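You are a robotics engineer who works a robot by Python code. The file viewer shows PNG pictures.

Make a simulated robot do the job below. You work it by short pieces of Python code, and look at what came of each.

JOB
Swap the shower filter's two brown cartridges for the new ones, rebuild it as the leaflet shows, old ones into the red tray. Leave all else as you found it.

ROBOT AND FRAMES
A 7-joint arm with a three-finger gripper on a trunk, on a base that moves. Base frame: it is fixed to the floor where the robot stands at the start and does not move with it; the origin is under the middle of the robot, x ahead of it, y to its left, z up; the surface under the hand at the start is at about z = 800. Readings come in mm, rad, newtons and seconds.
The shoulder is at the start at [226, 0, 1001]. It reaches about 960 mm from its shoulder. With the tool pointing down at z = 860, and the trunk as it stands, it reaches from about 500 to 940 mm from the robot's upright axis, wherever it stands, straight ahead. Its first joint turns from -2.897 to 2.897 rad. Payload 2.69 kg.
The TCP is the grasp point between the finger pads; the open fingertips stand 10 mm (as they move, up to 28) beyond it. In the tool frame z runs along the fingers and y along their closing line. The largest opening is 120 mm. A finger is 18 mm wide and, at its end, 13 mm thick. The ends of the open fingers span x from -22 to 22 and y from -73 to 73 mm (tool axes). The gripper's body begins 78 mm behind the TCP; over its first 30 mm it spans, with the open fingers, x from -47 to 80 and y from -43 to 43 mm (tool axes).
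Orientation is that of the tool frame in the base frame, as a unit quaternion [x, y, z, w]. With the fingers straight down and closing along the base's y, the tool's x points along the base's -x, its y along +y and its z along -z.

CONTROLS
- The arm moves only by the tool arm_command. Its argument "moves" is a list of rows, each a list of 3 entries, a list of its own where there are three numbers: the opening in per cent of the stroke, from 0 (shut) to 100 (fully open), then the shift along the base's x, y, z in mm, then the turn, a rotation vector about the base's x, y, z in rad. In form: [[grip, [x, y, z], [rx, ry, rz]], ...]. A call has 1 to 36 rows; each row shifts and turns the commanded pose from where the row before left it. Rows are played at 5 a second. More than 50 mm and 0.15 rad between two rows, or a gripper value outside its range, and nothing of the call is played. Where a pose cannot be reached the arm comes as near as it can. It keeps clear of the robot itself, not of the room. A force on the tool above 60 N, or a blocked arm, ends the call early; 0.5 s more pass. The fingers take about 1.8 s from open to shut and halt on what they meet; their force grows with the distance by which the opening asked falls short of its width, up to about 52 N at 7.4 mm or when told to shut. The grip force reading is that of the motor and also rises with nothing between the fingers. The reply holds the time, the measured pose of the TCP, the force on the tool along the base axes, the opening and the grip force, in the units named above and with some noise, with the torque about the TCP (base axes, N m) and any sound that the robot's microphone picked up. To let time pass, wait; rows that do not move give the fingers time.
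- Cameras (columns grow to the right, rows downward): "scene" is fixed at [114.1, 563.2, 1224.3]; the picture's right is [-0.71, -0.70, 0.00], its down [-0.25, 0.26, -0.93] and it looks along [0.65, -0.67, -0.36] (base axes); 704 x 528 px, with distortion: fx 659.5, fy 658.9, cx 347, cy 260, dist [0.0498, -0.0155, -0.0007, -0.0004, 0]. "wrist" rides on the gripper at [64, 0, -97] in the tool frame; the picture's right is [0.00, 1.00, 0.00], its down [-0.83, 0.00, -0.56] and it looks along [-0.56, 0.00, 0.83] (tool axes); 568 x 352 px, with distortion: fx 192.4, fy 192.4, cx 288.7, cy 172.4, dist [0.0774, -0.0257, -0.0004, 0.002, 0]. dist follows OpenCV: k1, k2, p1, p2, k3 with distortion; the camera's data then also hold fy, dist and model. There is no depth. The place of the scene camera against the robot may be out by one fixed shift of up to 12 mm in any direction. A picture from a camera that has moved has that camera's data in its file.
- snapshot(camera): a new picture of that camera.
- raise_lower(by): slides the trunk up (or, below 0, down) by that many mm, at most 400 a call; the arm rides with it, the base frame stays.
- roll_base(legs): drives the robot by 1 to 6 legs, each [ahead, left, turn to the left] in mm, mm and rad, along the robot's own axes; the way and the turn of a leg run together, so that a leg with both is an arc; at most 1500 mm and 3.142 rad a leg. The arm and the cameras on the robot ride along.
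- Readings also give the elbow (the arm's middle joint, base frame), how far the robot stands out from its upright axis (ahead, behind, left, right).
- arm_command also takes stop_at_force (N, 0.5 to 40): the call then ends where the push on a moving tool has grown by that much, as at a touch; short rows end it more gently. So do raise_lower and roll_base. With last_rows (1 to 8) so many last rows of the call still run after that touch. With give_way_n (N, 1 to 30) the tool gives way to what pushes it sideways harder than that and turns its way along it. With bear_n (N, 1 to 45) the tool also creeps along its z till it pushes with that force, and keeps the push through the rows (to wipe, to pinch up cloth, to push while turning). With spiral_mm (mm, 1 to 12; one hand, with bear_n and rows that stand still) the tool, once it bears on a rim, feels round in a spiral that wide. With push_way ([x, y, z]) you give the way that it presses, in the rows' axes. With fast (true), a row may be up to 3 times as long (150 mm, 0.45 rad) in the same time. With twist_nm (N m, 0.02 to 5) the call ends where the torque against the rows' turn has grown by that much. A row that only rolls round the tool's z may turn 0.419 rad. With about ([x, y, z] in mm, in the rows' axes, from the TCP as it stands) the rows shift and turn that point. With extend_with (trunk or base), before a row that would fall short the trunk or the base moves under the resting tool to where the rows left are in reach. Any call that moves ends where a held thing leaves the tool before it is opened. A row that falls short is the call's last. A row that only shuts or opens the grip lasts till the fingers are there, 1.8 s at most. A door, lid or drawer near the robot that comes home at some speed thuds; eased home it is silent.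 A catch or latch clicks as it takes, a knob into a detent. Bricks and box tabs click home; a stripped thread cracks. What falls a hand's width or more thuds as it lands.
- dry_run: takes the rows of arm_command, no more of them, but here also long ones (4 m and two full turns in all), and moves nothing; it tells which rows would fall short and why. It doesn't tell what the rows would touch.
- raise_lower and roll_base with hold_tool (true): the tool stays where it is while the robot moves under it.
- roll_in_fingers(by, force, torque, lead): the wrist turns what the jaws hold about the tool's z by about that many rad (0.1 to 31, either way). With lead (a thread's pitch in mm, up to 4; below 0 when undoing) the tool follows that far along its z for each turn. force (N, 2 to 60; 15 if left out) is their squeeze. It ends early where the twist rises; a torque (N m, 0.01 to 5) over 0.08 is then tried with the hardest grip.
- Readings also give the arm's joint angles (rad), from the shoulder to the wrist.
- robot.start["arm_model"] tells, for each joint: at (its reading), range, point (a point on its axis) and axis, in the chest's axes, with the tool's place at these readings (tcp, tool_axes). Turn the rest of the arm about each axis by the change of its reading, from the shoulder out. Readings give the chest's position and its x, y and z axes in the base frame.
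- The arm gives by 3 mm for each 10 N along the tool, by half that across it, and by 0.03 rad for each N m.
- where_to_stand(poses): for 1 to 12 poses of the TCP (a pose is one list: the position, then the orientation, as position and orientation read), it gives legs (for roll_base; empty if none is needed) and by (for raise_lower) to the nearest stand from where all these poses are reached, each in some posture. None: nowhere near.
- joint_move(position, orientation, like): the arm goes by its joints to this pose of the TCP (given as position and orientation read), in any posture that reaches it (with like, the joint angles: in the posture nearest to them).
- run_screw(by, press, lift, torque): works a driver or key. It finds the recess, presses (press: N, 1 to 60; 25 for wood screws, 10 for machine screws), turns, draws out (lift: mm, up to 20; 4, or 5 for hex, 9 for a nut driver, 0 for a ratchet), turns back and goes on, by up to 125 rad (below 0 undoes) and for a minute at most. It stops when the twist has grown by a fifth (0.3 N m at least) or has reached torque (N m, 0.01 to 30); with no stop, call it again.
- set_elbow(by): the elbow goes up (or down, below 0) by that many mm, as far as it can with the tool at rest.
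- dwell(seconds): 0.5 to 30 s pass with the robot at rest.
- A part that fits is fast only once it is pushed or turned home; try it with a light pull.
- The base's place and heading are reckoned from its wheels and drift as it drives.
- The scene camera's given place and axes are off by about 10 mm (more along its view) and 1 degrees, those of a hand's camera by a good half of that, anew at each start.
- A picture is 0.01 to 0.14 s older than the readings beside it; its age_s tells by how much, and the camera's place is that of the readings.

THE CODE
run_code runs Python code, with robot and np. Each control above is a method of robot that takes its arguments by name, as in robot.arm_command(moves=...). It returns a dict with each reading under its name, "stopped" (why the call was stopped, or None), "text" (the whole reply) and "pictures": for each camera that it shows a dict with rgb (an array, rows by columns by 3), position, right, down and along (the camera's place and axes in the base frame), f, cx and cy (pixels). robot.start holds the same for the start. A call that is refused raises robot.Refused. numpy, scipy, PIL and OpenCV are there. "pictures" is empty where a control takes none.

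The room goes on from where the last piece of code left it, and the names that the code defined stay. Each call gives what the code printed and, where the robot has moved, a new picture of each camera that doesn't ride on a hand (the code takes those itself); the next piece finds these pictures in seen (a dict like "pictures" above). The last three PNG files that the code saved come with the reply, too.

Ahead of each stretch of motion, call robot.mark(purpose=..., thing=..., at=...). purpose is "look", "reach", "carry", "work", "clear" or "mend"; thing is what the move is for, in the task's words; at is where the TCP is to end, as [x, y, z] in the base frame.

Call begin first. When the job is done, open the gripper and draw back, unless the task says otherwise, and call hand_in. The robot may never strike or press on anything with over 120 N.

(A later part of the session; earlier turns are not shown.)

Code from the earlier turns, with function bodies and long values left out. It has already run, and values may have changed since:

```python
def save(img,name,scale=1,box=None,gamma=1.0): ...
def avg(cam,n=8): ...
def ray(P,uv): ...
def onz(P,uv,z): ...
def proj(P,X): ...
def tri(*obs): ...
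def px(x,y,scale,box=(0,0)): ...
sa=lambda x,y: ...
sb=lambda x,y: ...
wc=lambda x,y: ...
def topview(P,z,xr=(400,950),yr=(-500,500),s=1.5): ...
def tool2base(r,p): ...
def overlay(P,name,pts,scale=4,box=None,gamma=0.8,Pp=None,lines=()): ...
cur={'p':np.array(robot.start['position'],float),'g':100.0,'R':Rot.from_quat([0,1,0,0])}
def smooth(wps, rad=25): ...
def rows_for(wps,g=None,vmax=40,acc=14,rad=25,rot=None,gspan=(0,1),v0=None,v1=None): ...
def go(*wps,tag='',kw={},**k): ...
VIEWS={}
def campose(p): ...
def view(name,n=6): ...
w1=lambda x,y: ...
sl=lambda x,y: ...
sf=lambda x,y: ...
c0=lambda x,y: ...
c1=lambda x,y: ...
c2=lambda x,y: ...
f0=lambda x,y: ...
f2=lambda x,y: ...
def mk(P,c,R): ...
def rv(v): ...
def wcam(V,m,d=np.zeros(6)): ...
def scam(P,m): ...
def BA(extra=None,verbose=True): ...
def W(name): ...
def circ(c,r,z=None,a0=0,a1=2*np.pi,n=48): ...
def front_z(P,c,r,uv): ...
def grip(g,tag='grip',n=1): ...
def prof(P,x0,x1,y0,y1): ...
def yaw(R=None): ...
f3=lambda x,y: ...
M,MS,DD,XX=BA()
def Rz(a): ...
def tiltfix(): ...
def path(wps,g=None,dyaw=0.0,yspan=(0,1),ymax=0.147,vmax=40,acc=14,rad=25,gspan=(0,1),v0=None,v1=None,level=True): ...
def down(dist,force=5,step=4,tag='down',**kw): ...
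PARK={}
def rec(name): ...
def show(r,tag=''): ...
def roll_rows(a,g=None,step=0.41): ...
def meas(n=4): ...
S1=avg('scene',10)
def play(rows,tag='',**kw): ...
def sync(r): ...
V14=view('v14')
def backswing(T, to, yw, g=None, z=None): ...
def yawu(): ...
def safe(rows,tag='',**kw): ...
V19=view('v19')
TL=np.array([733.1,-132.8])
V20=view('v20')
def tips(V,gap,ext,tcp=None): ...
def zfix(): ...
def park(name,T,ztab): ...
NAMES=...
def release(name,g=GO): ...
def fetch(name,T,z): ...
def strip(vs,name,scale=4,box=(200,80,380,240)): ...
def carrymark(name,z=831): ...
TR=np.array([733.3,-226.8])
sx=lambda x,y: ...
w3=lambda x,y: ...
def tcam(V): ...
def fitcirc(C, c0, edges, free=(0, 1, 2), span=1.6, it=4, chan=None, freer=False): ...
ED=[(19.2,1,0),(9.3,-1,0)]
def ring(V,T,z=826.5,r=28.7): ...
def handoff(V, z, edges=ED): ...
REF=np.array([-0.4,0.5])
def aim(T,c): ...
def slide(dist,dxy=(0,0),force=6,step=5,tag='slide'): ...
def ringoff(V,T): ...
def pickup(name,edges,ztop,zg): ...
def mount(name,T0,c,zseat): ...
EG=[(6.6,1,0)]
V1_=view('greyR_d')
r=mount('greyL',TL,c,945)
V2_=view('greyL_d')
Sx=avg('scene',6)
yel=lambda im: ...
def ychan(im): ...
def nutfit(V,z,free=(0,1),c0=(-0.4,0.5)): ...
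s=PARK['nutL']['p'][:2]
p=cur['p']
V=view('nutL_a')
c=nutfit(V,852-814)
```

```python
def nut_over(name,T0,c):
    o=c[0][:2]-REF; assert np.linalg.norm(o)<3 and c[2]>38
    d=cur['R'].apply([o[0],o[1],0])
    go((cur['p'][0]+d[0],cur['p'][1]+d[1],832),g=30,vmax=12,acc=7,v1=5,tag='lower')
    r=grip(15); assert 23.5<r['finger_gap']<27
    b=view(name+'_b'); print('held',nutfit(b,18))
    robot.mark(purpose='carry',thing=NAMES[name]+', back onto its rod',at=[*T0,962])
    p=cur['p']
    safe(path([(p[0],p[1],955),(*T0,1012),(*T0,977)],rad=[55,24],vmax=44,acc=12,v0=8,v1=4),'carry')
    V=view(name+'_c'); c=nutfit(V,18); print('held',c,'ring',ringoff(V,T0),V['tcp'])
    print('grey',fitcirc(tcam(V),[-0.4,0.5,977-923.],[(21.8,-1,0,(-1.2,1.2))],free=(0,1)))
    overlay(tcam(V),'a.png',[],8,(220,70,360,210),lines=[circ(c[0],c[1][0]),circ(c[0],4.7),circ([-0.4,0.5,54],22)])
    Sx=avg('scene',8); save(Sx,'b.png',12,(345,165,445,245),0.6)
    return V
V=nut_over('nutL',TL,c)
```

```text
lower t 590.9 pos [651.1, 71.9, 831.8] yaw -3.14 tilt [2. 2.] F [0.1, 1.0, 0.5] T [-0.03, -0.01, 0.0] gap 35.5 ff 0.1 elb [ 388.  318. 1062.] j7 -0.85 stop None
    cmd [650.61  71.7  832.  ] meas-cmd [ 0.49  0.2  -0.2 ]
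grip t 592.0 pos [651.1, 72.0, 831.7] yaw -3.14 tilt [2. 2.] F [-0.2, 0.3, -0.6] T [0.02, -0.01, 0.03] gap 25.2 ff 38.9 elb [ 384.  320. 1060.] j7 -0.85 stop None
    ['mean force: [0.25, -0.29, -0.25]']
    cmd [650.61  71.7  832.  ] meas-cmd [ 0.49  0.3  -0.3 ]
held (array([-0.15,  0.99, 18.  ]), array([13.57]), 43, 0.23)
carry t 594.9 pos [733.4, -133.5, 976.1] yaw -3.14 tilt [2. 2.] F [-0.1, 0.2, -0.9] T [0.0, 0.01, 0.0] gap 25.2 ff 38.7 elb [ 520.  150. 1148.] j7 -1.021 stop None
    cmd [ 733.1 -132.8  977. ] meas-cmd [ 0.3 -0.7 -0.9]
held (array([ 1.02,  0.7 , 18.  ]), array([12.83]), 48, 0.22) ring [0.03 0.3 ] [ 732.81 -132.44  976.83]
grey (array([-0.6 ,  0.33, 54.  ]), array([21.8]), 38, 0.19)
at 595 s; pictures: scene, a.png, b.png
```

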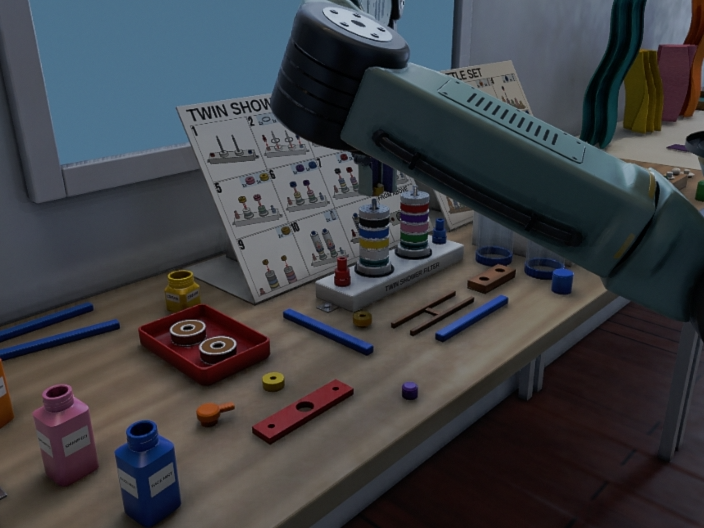

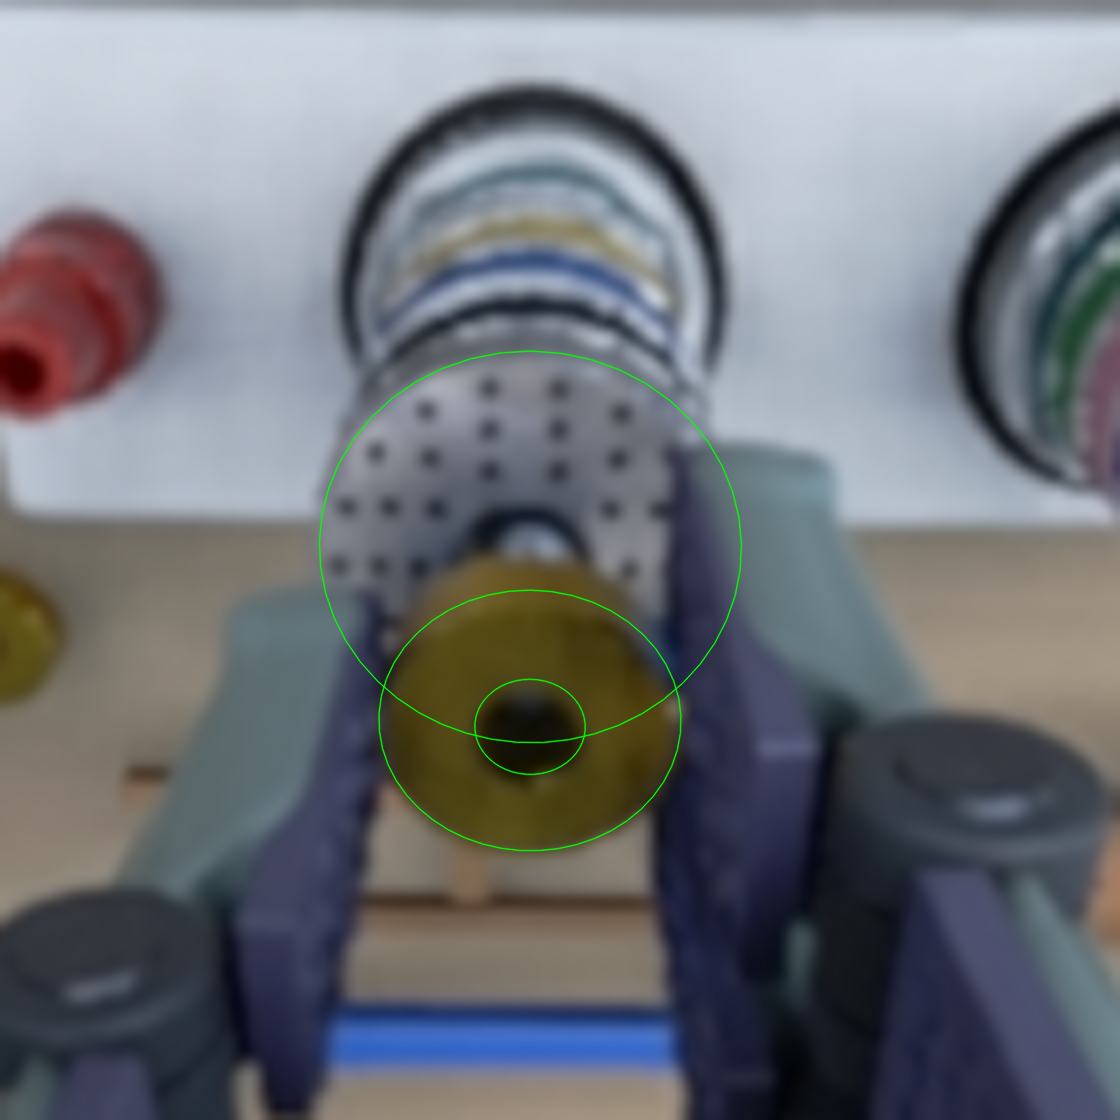

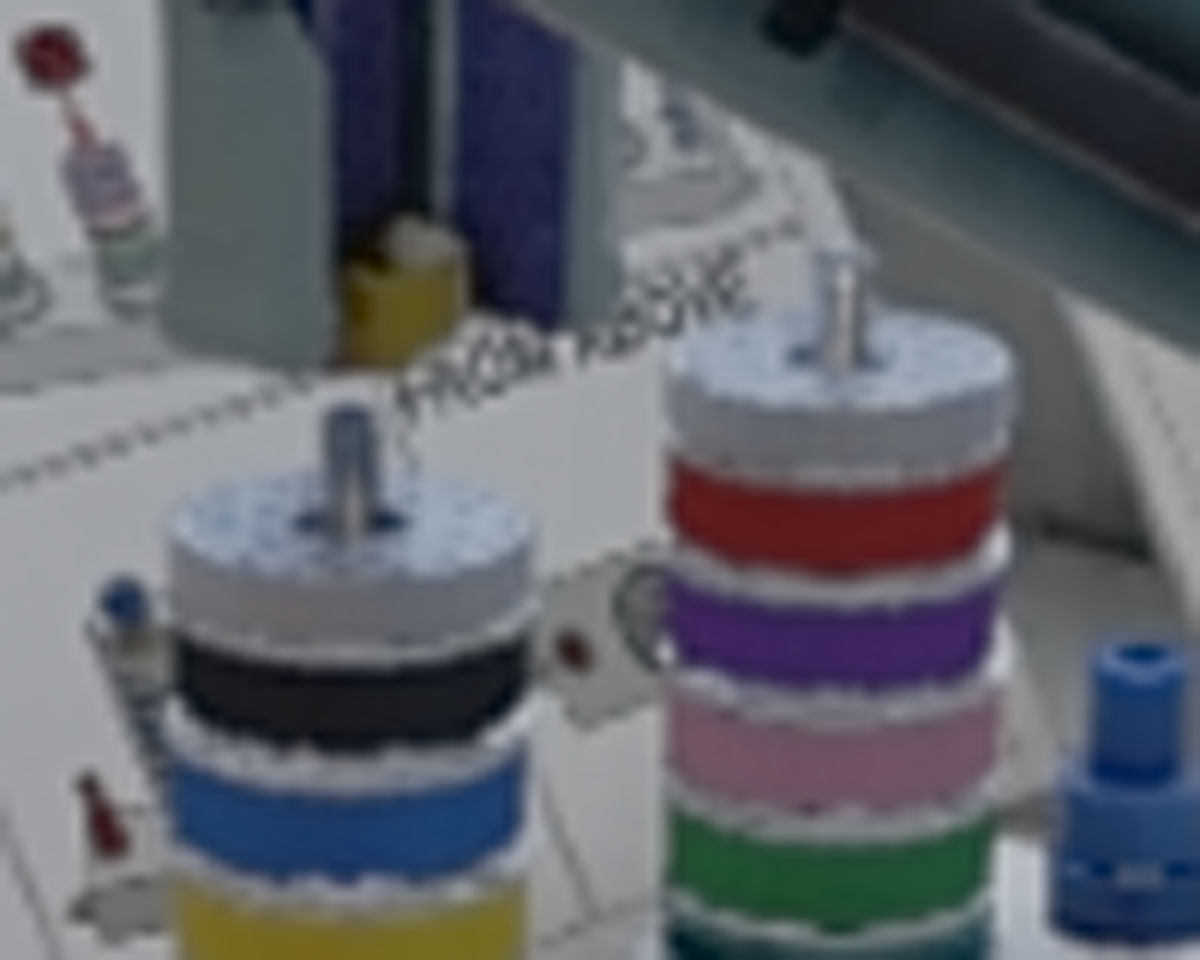

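```python
r=slide(20,(-0.6,0.35),force=5,step=2.5)
V=view('nutL_d'); strip([V,V20],'a.png',6,(220,90,360,230))
Sx=avg('scene',8); save(Sx,'b.png',12,(345,165,445,245),0.6)
```

```text
slide t 596.9 pos [733.2, -132.6, 962.3] yaw -3.14 tilt [4. 2.] F [1.1, -0.5, 1.0] T [0.0, -0.02, 0.01] gap 25.0 ff 38.7 elb [ 519.  154. 1142.] j7 -1.03 stop stopped in row 8: the force on the tool changed by as much as was asked; the commanded pose now lies on the row's line, as far along as the tool got
    cmd [ 732.5  -132.45  962.33]
at 597 s; pictures: scene, a.png, b.png
```

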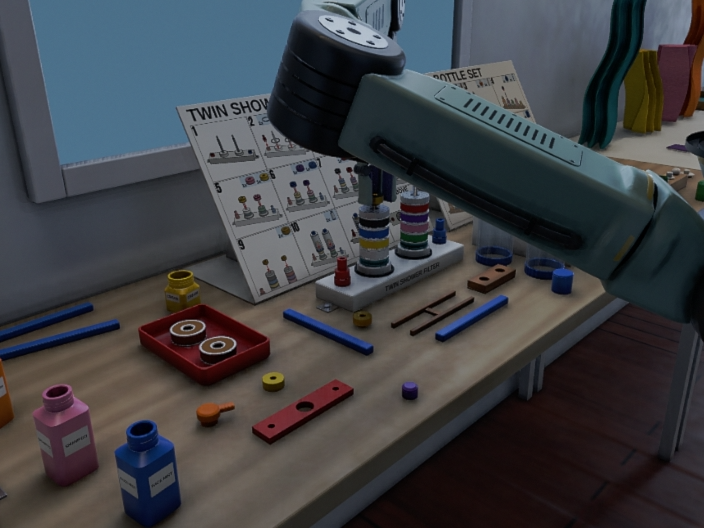

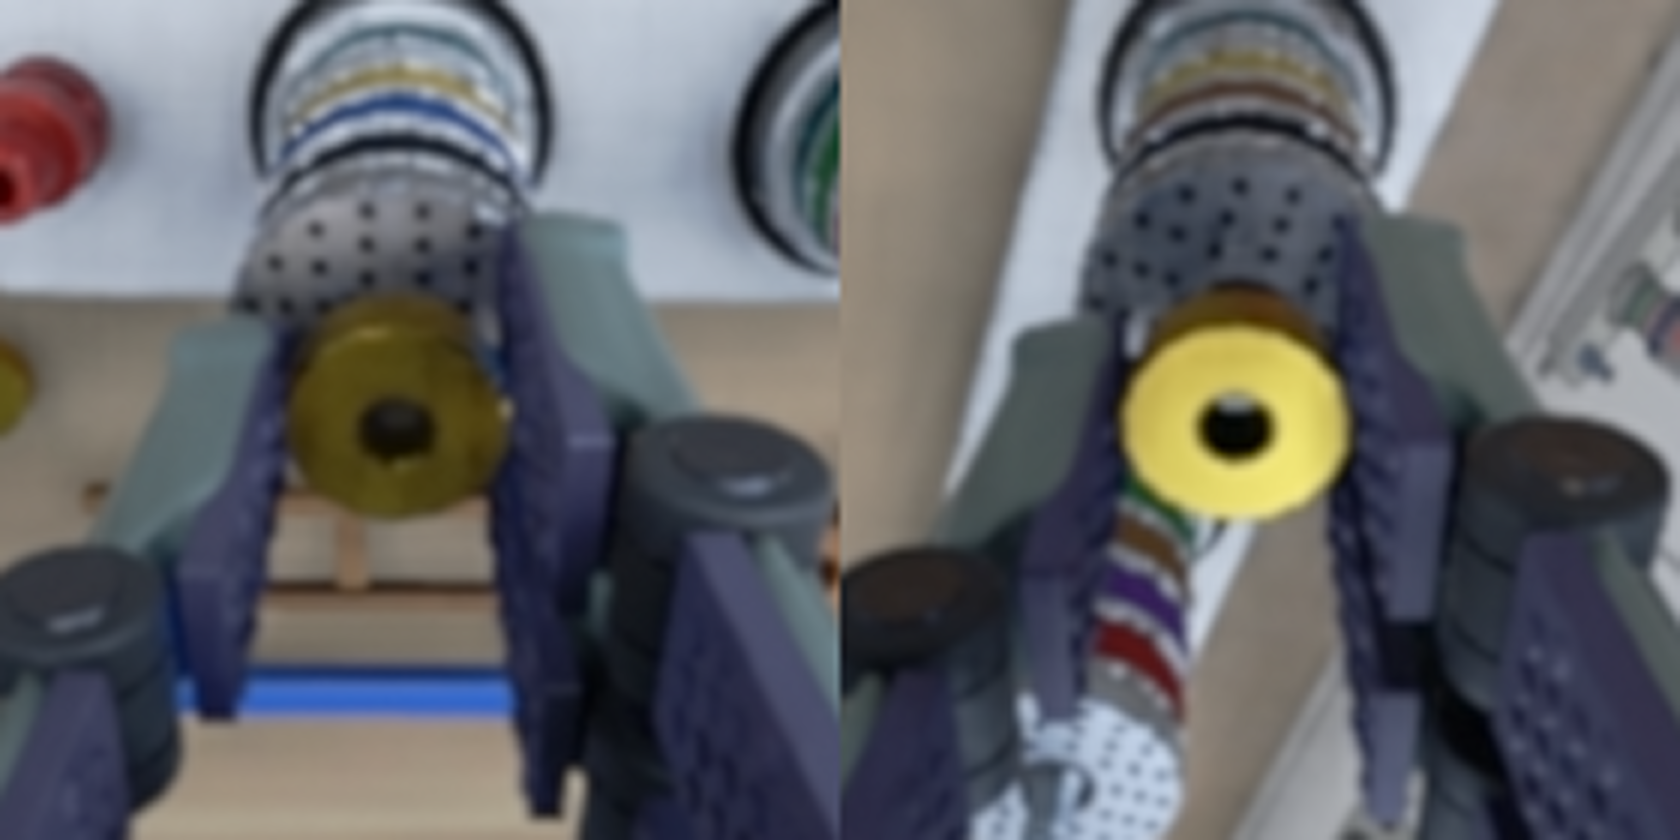

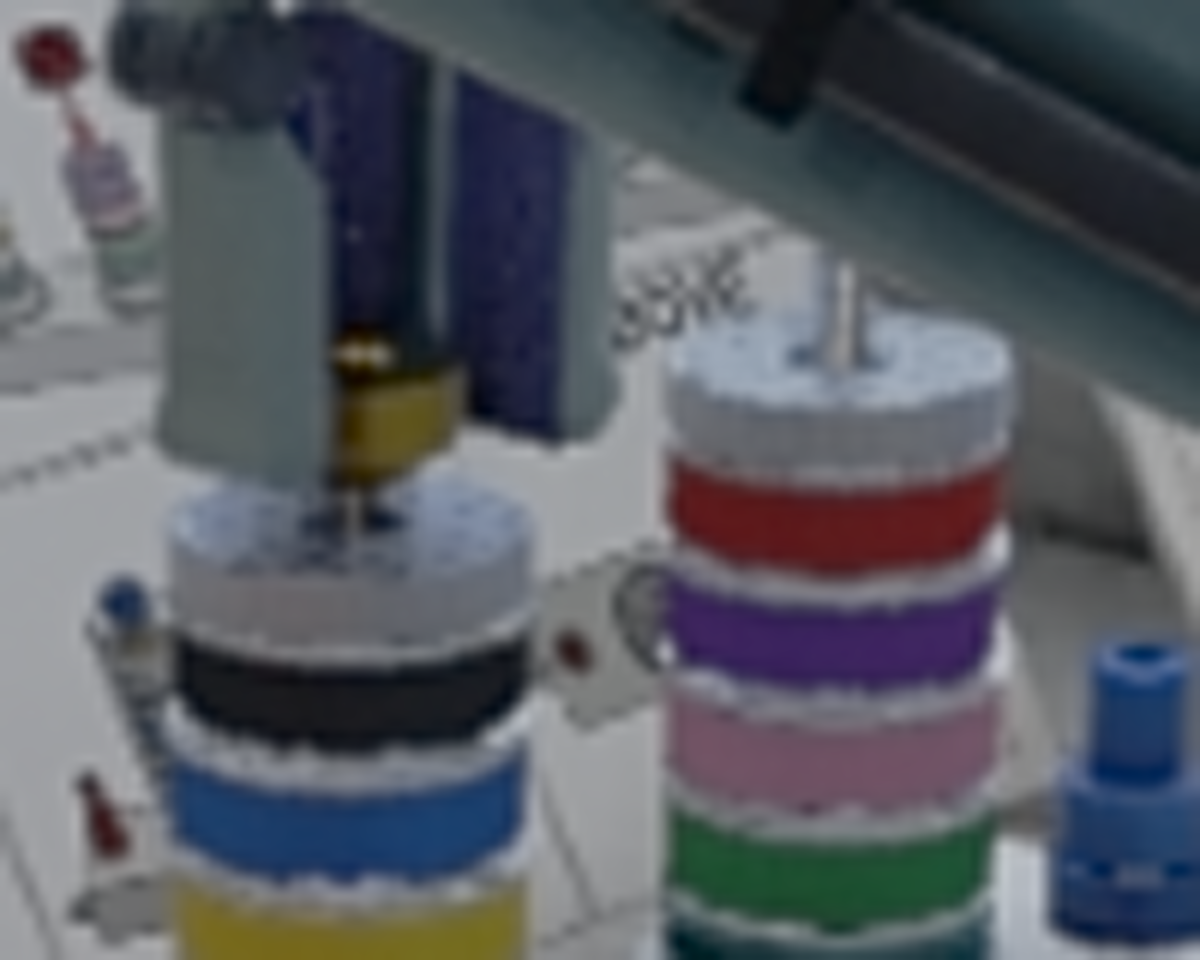

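```python
robot.mark(purpose='work',thing='left brass nut: screw it down',at=[*TL,956])
play([[cur['g'],[0,0,-0.7],[0,0,0]]],'bear')
r=sync(show(robot.roll_in_fingers(by=31,force=25,lead=1.25,torque=0.3),'roll'))
V=view('nutL_e'); strip([V,V19],'a.png',6,(220,90,360,230))
Sx=avg('scene',8); save(np.hstack([Sx['rgb'][175:245,345:405],S1['rgb'][175:245,345:405]]),'b.png',12,None,0.6)
```

```text
bear t 597.2 pos [733.1, -132.6, 962.3] yaw -3.14 tilt [4. 0.] F [5.0, -0.3, 0.6] T [0.01, -0.05, -0.03] gap 25.0 ff 39.4 elb [ 516.  157. 1142.] j7 -1.031 stop None
    cmd [ 732.5  -132.45  961.63] meas-cmd [ 0.6  -0.15  0.67]
roll t 656.6 pos [733.9, -133.8, 956.5] yaw -0.52 tilt [  6. -16.] F [0.2, 0.4, 0.3] T [0.03, 0.01, -0.01] gap 37.4 ff 0.0 elb [ 543.  156. 1078.] j7 2.573 stop None
    ['mean force: [0.0, -0.13, 0.05]', 'fingers rolled: 19.373', 'strokes: 7']
at 657 s; pictures: scene, a.png, b.png
```

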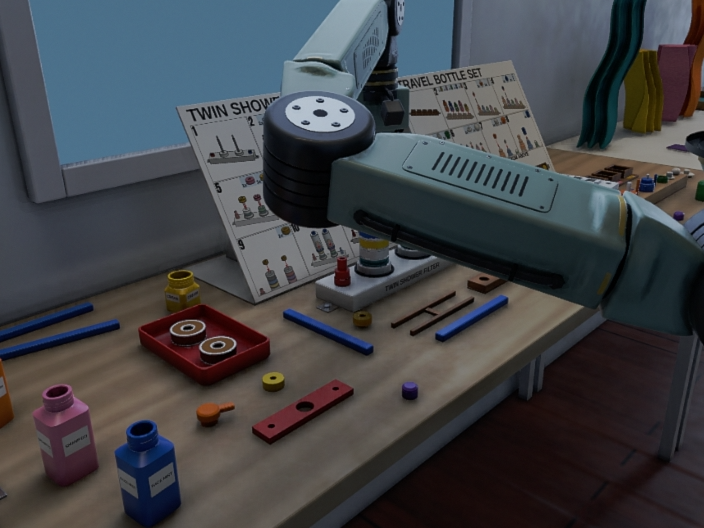

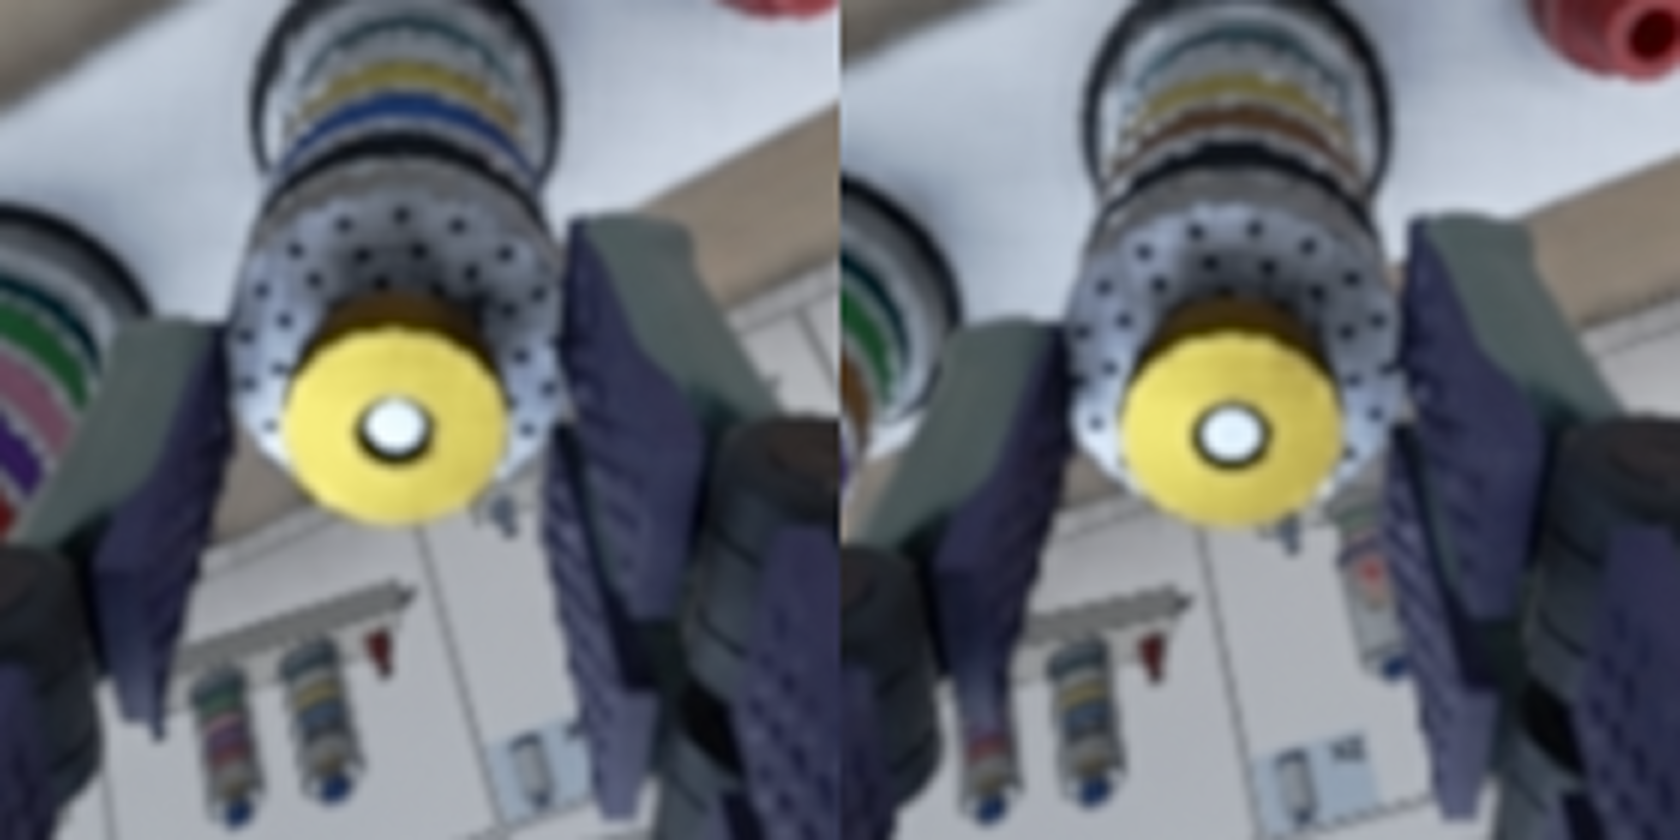

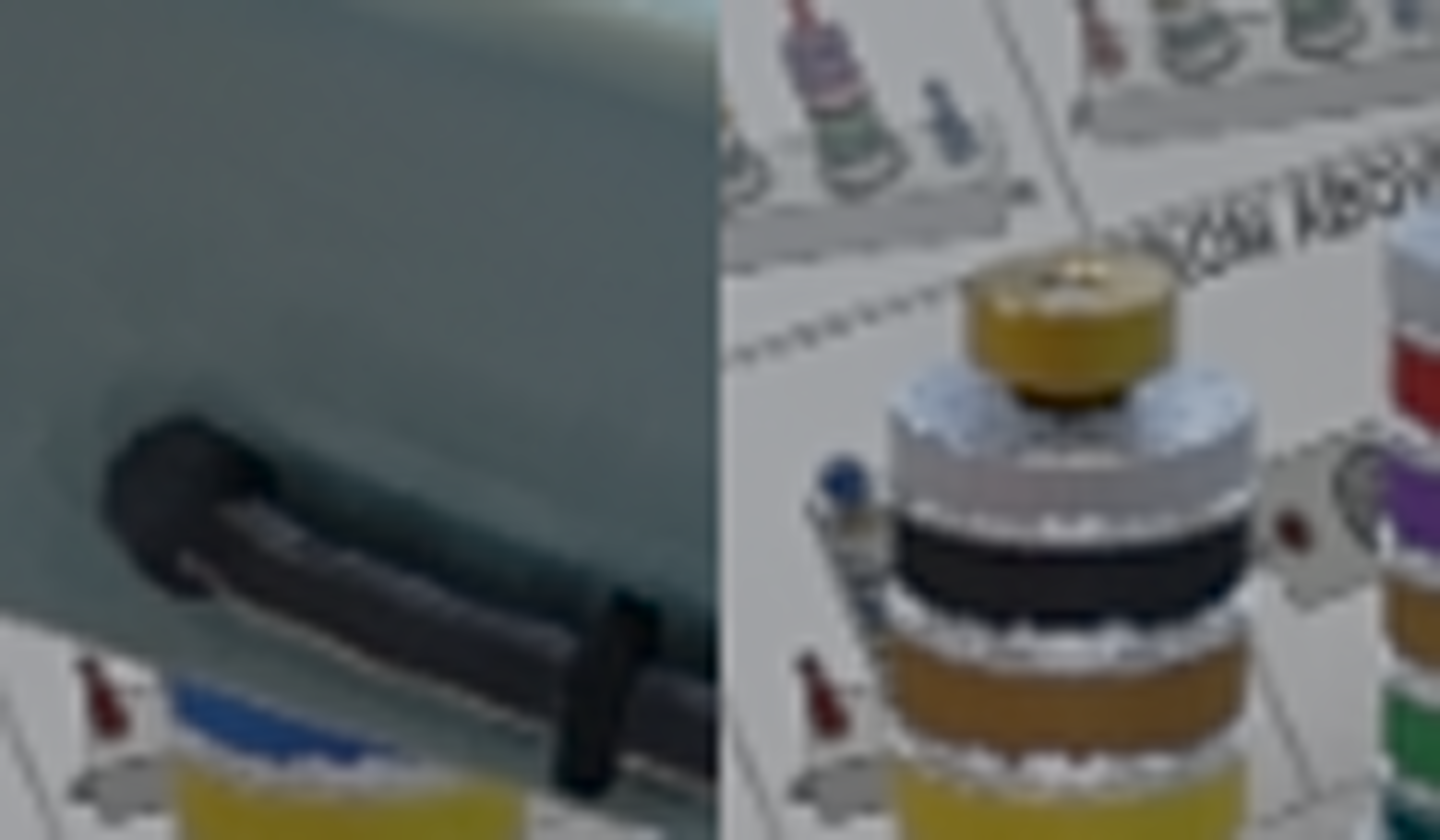

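```python
cur['g']=r['finger_gap']/1.2
play(backswing(TL,4.5,yawu(),z=957),'back')
V0_=view('tmp2')
r=sync(show(robot.roll_in_fingers(by=16,force=25,lead=1.25,torque=0.3),'roll')); print(r['text'])
V=view('nutL_f'); strip([V0_,V,V19],'a.png',4,(220,90,360,230))
Sx=avg('scene',8); save(np.hstack([Sx['rgb'][175:245,345:405],S1['rgb'][175:245,345:405]]),'b.png',12,None,0.6)
```

```text
back t 659.7 pos [732.3, -133.4, 958.5] yaw -1.78 tilt [ 4. -2.] F [-0.6, 0.3, 0.3] T [0.01, -0.04, 0.01] gap 37.4 ff 0.1 elb [ 519.  156. 1150.] j7 -2.382 stop None
    cmd [ 733.1 -132.8  957. ] meas-cmd [-0.8 -0.6  1.5]
roll t 684.9 pos [732.9, -132.3, 956.4] yaw 2.70 tilt [8. 0.] F [0.2, 0.2, 0.8] T [-0.01, 0.01, -0.01] gap 37.4 ff 0.1 elb [ 525.  159. 1126.] j7 -0.606 stop the twist at the wrist rose to the torque asked for
    ['mean force: [-0.02, 0.23, -0.09]', 'fingers rolled: 5.568', 'strokes: 4']
time: 684.9
position: [732.9, -132.3, 956.4]
orientation: [0.975, -0.221, 0.004, -0.001]
ft_force: [0.2, 0.2, 0.8]
mean force: [-0.02, 0.23, -0.09]
ft_torque: [-0.01, 0.01, -0.01]
finger_gap: 37.4
finger_force: 0.1
joint angles: [-0.586, 1.909, 1.408, 1.585, 1.234, 1.717, -0.606]
elbow: [524.6, 159.2, 1126.4]
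trunk travel left (down, up): [-579.0, 34.0]
robot x, y, heading: [1.7, -1.8, 0.001]
stands out: [816.0, 306.0, 306.0, 306.0]
chest position: [126.2, -0.4, 1002.8]
chest axes: [[1.0, 0.0, 0.0], [0.0, 1.0, 0.0], [0.0, 0.0, 1.0]]
fingers rolled: 5.568
strokes: 4
stopped: the twist at the wrist rose to the torque asked for
at 685 s; pictures: scene, a.png, b.png
```

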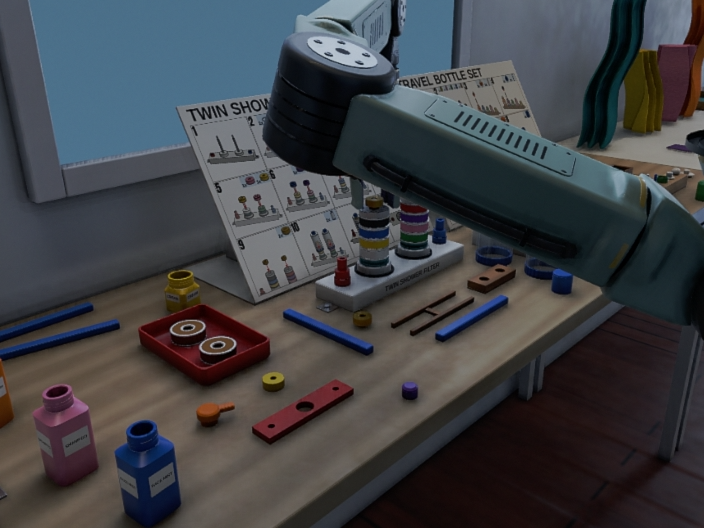

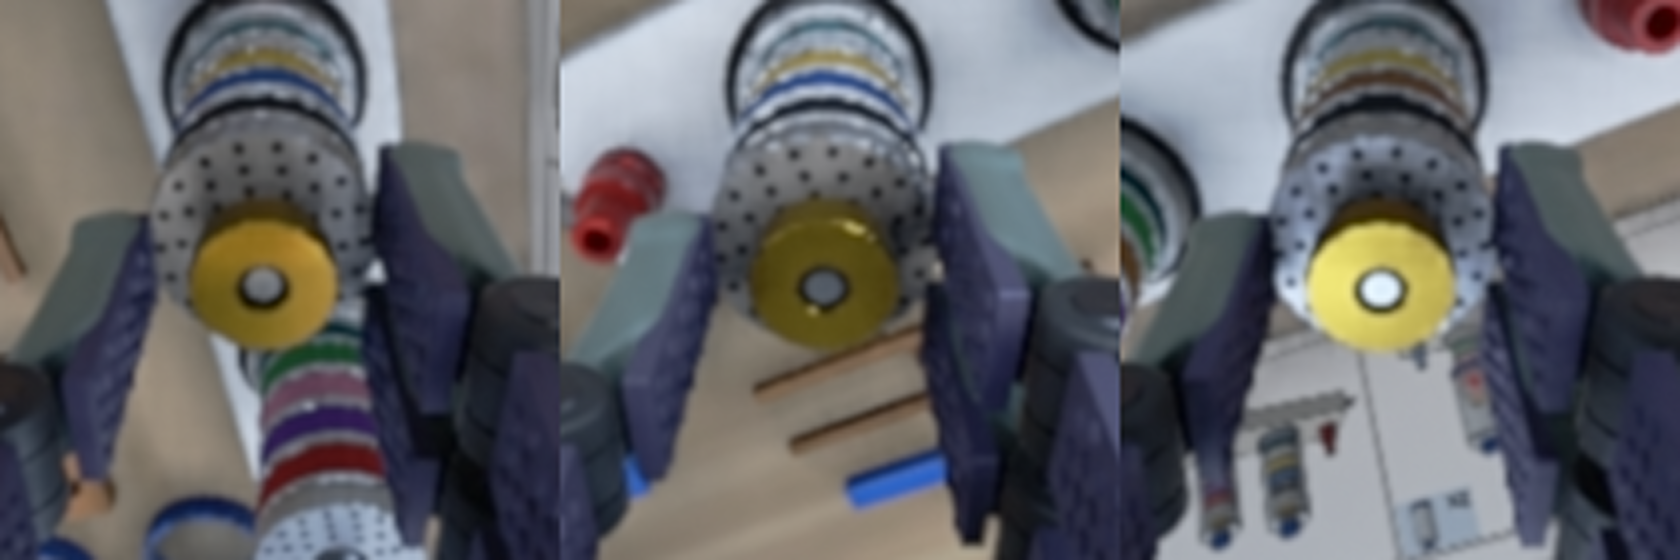

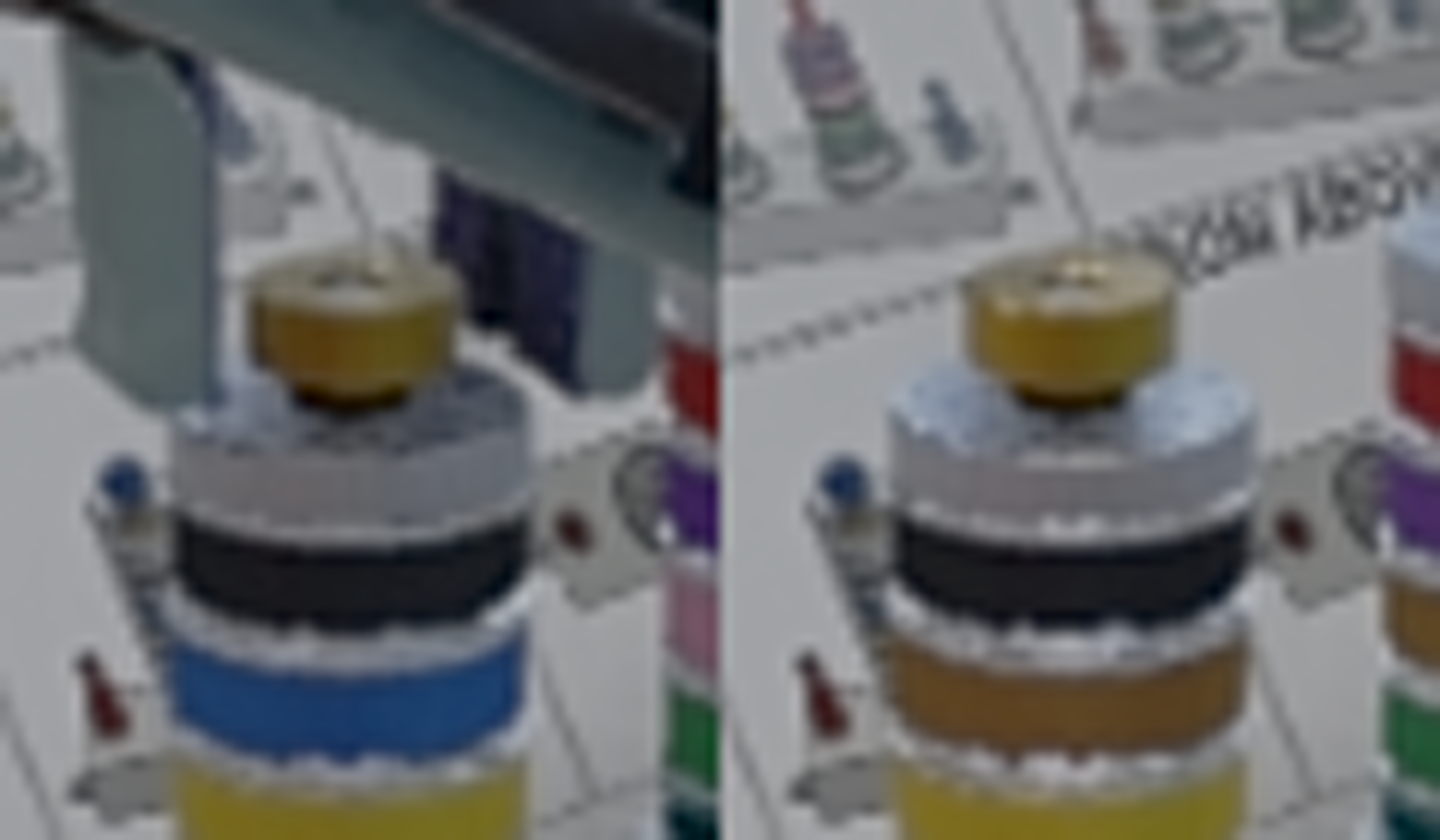

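```python
cur['g']=r['finger_gap']/1.2
s=PARK['nutR']['p'][:2]; p=cur['p']
robot.mark(purpose='reach',thing=NAMES['nutR'],at=[*s,832])
safe(path([(p[0],p[1],1000),(*s,960),(*s,852)],g=34,dyaw=np.pi-yawu(),yspan=(0.12,0.6),gspan=(0.2,0.8),rad=[20,50],vmax=40,acc=13,v0=10,v1=6),'reach')
V=view('nutR_a'); c=nutfit(V,852-814); print(c)
overlay(tcam(V),'c.png',[],7,(230,100,350,200),lines=[circ(c[0],c[1][0]),circ(c[0],4.7)])
assert c[3]<0.4 and abs(c[1][0]-12.8)<0.7
V=nut_over('nutR',TR,c)
```

```text
reach t 687.5 pos [663.7, -30.6, 852.2] yaw -3.14 tilt [-0.  4.] F [-0.3, 0.0, -0.4] T [0.0, -0.01, 0.03] gap 40.7 ff 0.1 elb [ 456.  262. 1095.] j7 -1.049 stop None
    cmd [664. -30. 852.] meas-cmd [-0.3 -0.6  0.2]
(array([-0.99,  0.91, 38.  ]), array([12.58]), 48, 0.2)
lower t 688.4 pos [664.4, -30.8, 832.2] yaw -3.14 tilt [-0.  2.] F [0.4, 0.7, 0.1] T [-0.02, 0.02, -0.02] gap 35.6 ff 0.0 elb [ 457.  264. 1084.] j7 -1.061 stop None
    cmd [663.41 -30.41 832.  ] meas-cmd [ 0.99 -0.39  0.2 ]
grip t 689.6 pos [664.4, -30.9, 832.2] yaw -3.14 tilt [-0.  2.] F [-0.3, -0.2, 0.2] T [0.01, 0.0, -0.01] gap 25.1 ff 39.0 elb [ 457.  264. 1084.] j7 -1.061 stop None
    ['mean force: [-0.2, -0.26, 0.27]']
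    cmd [663.41 -30.41 832.  ] meas-cmd [ 0.99 -0.49  0.2 ]
held (array([ 0.39,  0.79, 18.  ]), array([13.56]), 48, 0.34)
carry t 692.4 pos [734.3, -226.6, 976.6] yaw -3.14 tilt [-0.  2.] F [0.4, 0.2, 0.2] T [0.0, -0.02, -0.03] gap 25.1 ff 39.0 elb [ 545.   73. 1154.] j7 -1.105 stop None
    cmd [ 733.3 -226.8  977. ] meas-cmd [ 1.   0.2 -0.4]
held (array([ 1.16,  0.95, 18.  ]), array([13.09]), 45, 0.22) ring [-0.95  0.53] [ 734.49 -227.66  977.11]
grey (array([-1.6 , -0.05, 54.  ]), array([21.8]), 38, 0.11)
at 692 s; pictures: scene, c.png, a.png, b.png
```

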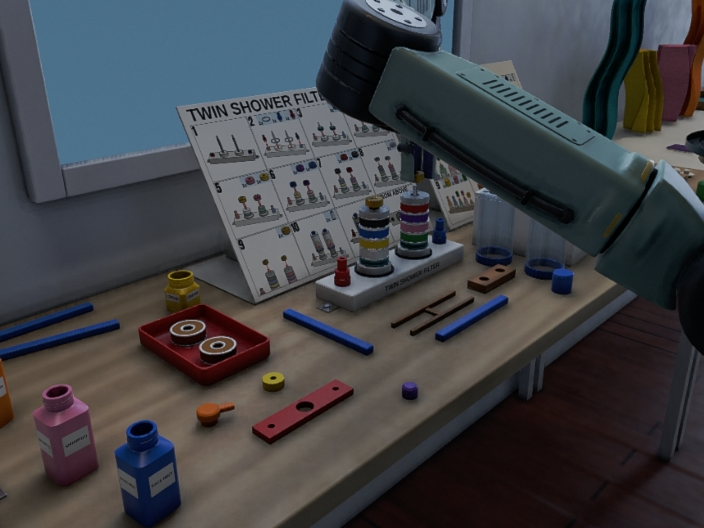

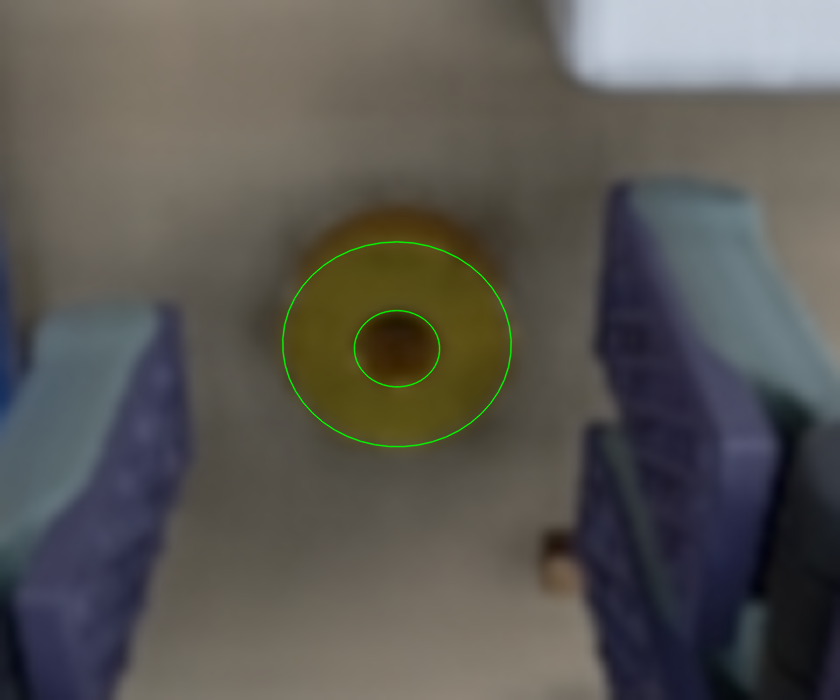

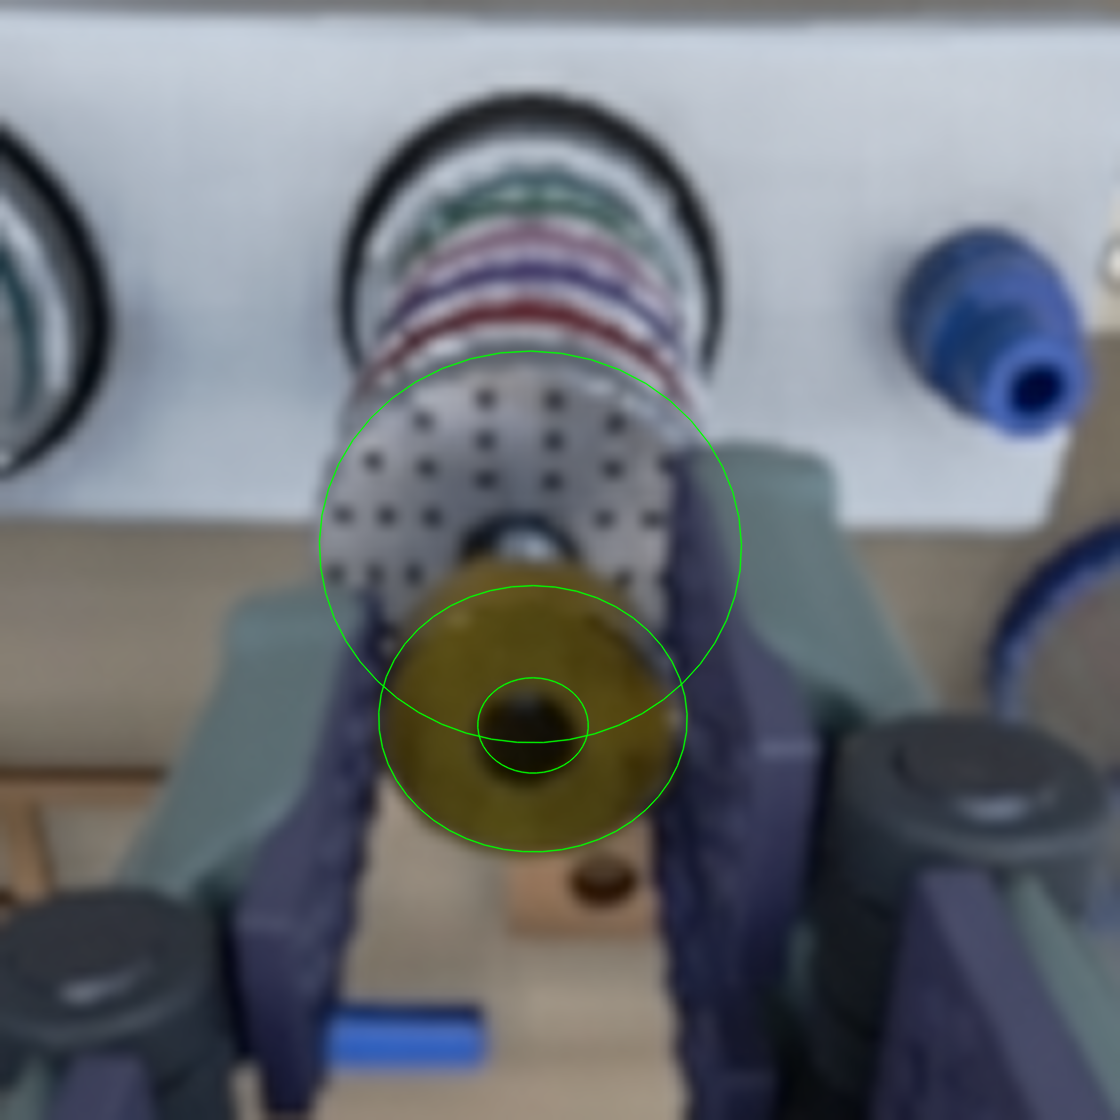

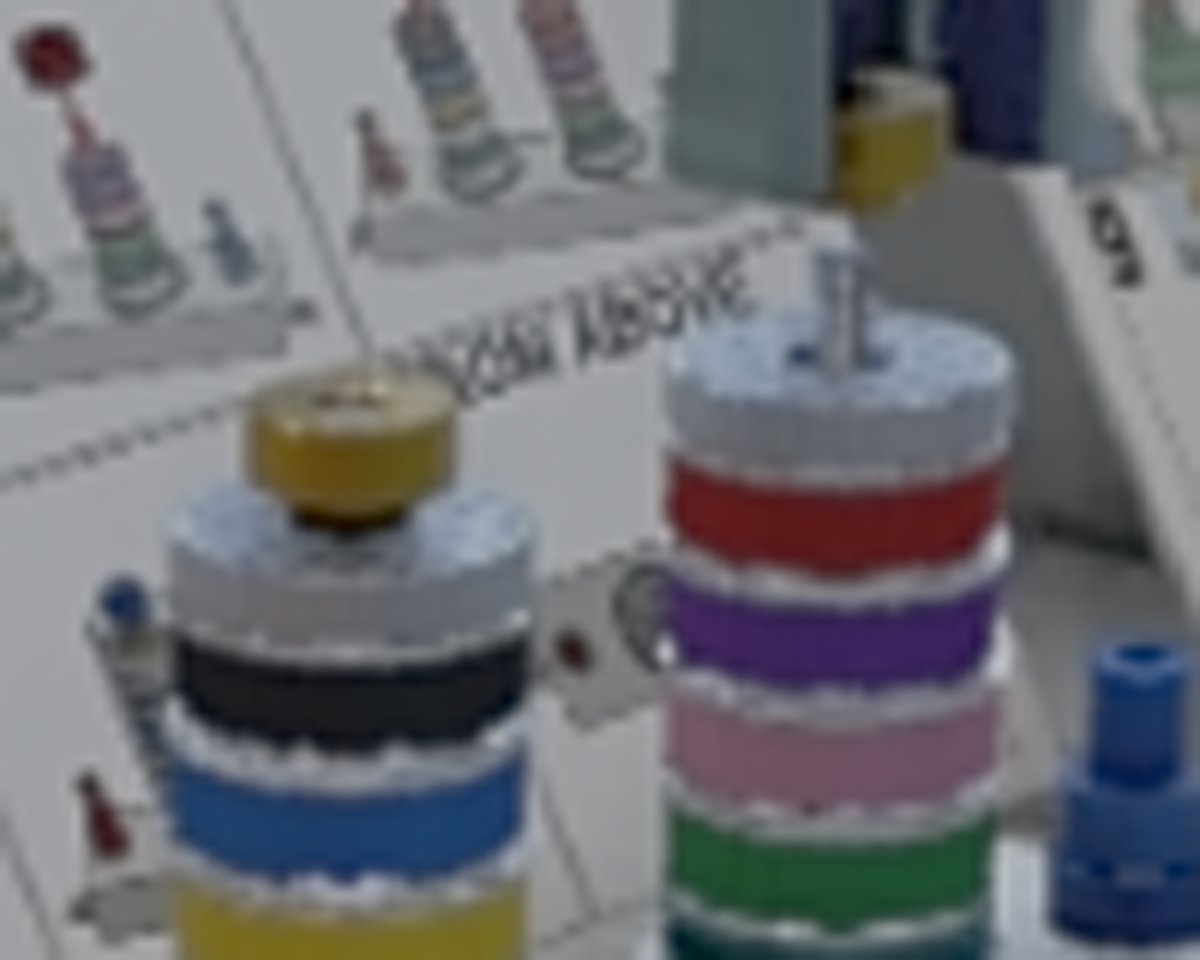

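```python
r=slide(20,(-1.0,0.55),force=5,step=2.5)
V=view('nutR_d'); strip([V,VIEWS['nutL_d']],'a.png',6,(220,90,360,230))
assert r['stopped'] and cur['p'][2]<964.5
robot.mark(purpose='work',thing='right brass nut: screw it down',at=[*TR,956])
play([[cur['g'],[0,0,-0.5],[0,0,0]]],'bear')
r=sync(show(robot.roll_in_fingers(by=31,force=25,lead=1.25,torque=0.3),'roll'))
V=view('nutR_e'); strip([V,V14],'b.png',6,(220,90,360,230))
```

```text
slide t 694.0 pos [733.4, -227.2, 969.7] yaw -3.14 tilt [-0.  2.] F [0.1, 0.3, 0.3] T [-0.01, 0.02, 0.01] gap 25.1 ff 39.3 elb [ 544.   76. 1154.] j7 -1.114 stop stopped in row 5: the force on the tool changed by as much as was asked; the commanded pose now lies on the row's line, as far along as the tool got
    cmd [ 732.3  -226.25  969.51]
Traceback (most recent call last):
  File "code67", line 4, in <module>
    assert r['stopped'] and cur['p'][2]<964.5
           ^^^^^^^^^^^^^^^^^^^^^^^^^^^^^^^^^^
AssertionError
at 694 s; pictures: scene, a.png
```

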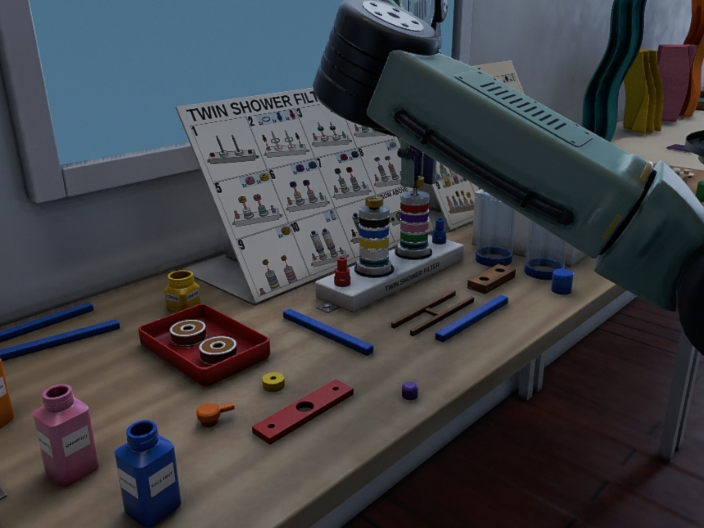

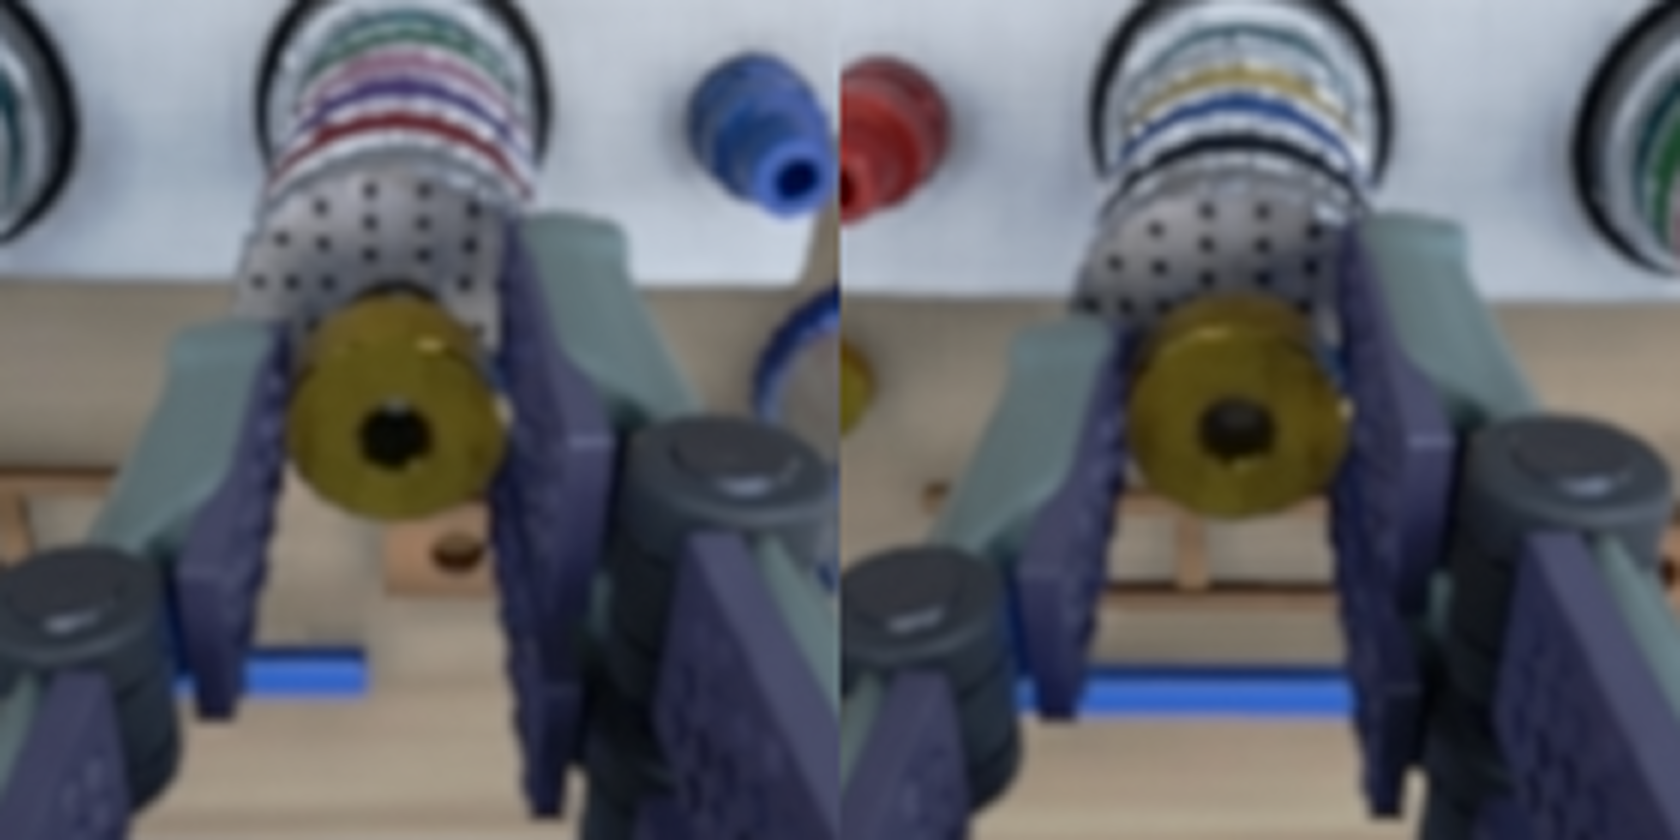

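```python
for k,T in [('nutR_c',TR),('nutR_d',TR),('nutL_c',TL),('nutL_d',TL)]:
    V=VIEWS[k]; z=V['tcp'][2]
    print(k,V['tcp'],'ring(tool)',fitcirc(tcam(V),[-0.4,0.5,z-826.5],[(29.7,1,0,(-1.7,1.7))],free=(0,1),span=2.5)[0],'hole',fitcirc(tcam(V),[0,0.5,18],[(4.4,1,0)],free=(0,1),chan=lambda im:im[...,0]*2,freer=True))
Sx=avg('scene',10); C=scam(Sx,MS)
overlay(C,'b.png',[],22,(393,165,438,205),0.6,lines=[circ(TR,4,937.5),circ(TR,12.8,952),circ(TR,12.8,941),circ(TR,22,923)])
```

```text
nutR_c [ 734.49 -227.66  977.11] ring(tool) [ -1.77  -0.06 150.61] hole (array([-0.29,  0.34, 18.  ]), array([4.46]), 48, 0.09)
nutR_d [ 732.47 -225.65  969.32] ring(tool) [ -0.35   0.94 142.82] hole (array([-0.72,  0.42, 18.  ]), array([4.18]), 48, 0.11)
nutL_c [ 732.81 -132.44  976.83] ring(tool) [ -0.81   0.25 150.33] hole (array([-0.02,  0.52, 18.  ]), array([4.37]), 48, 0.2)
nutL_d [ 733.82 -132.43  962.35] ring(tool) [ -1.05   0.55 135.85] hole (array([ 0.4 ,  0.58, 18.  ]), array([4.39]), 48, 0.1)
at 694 s; pictures: b.png
```

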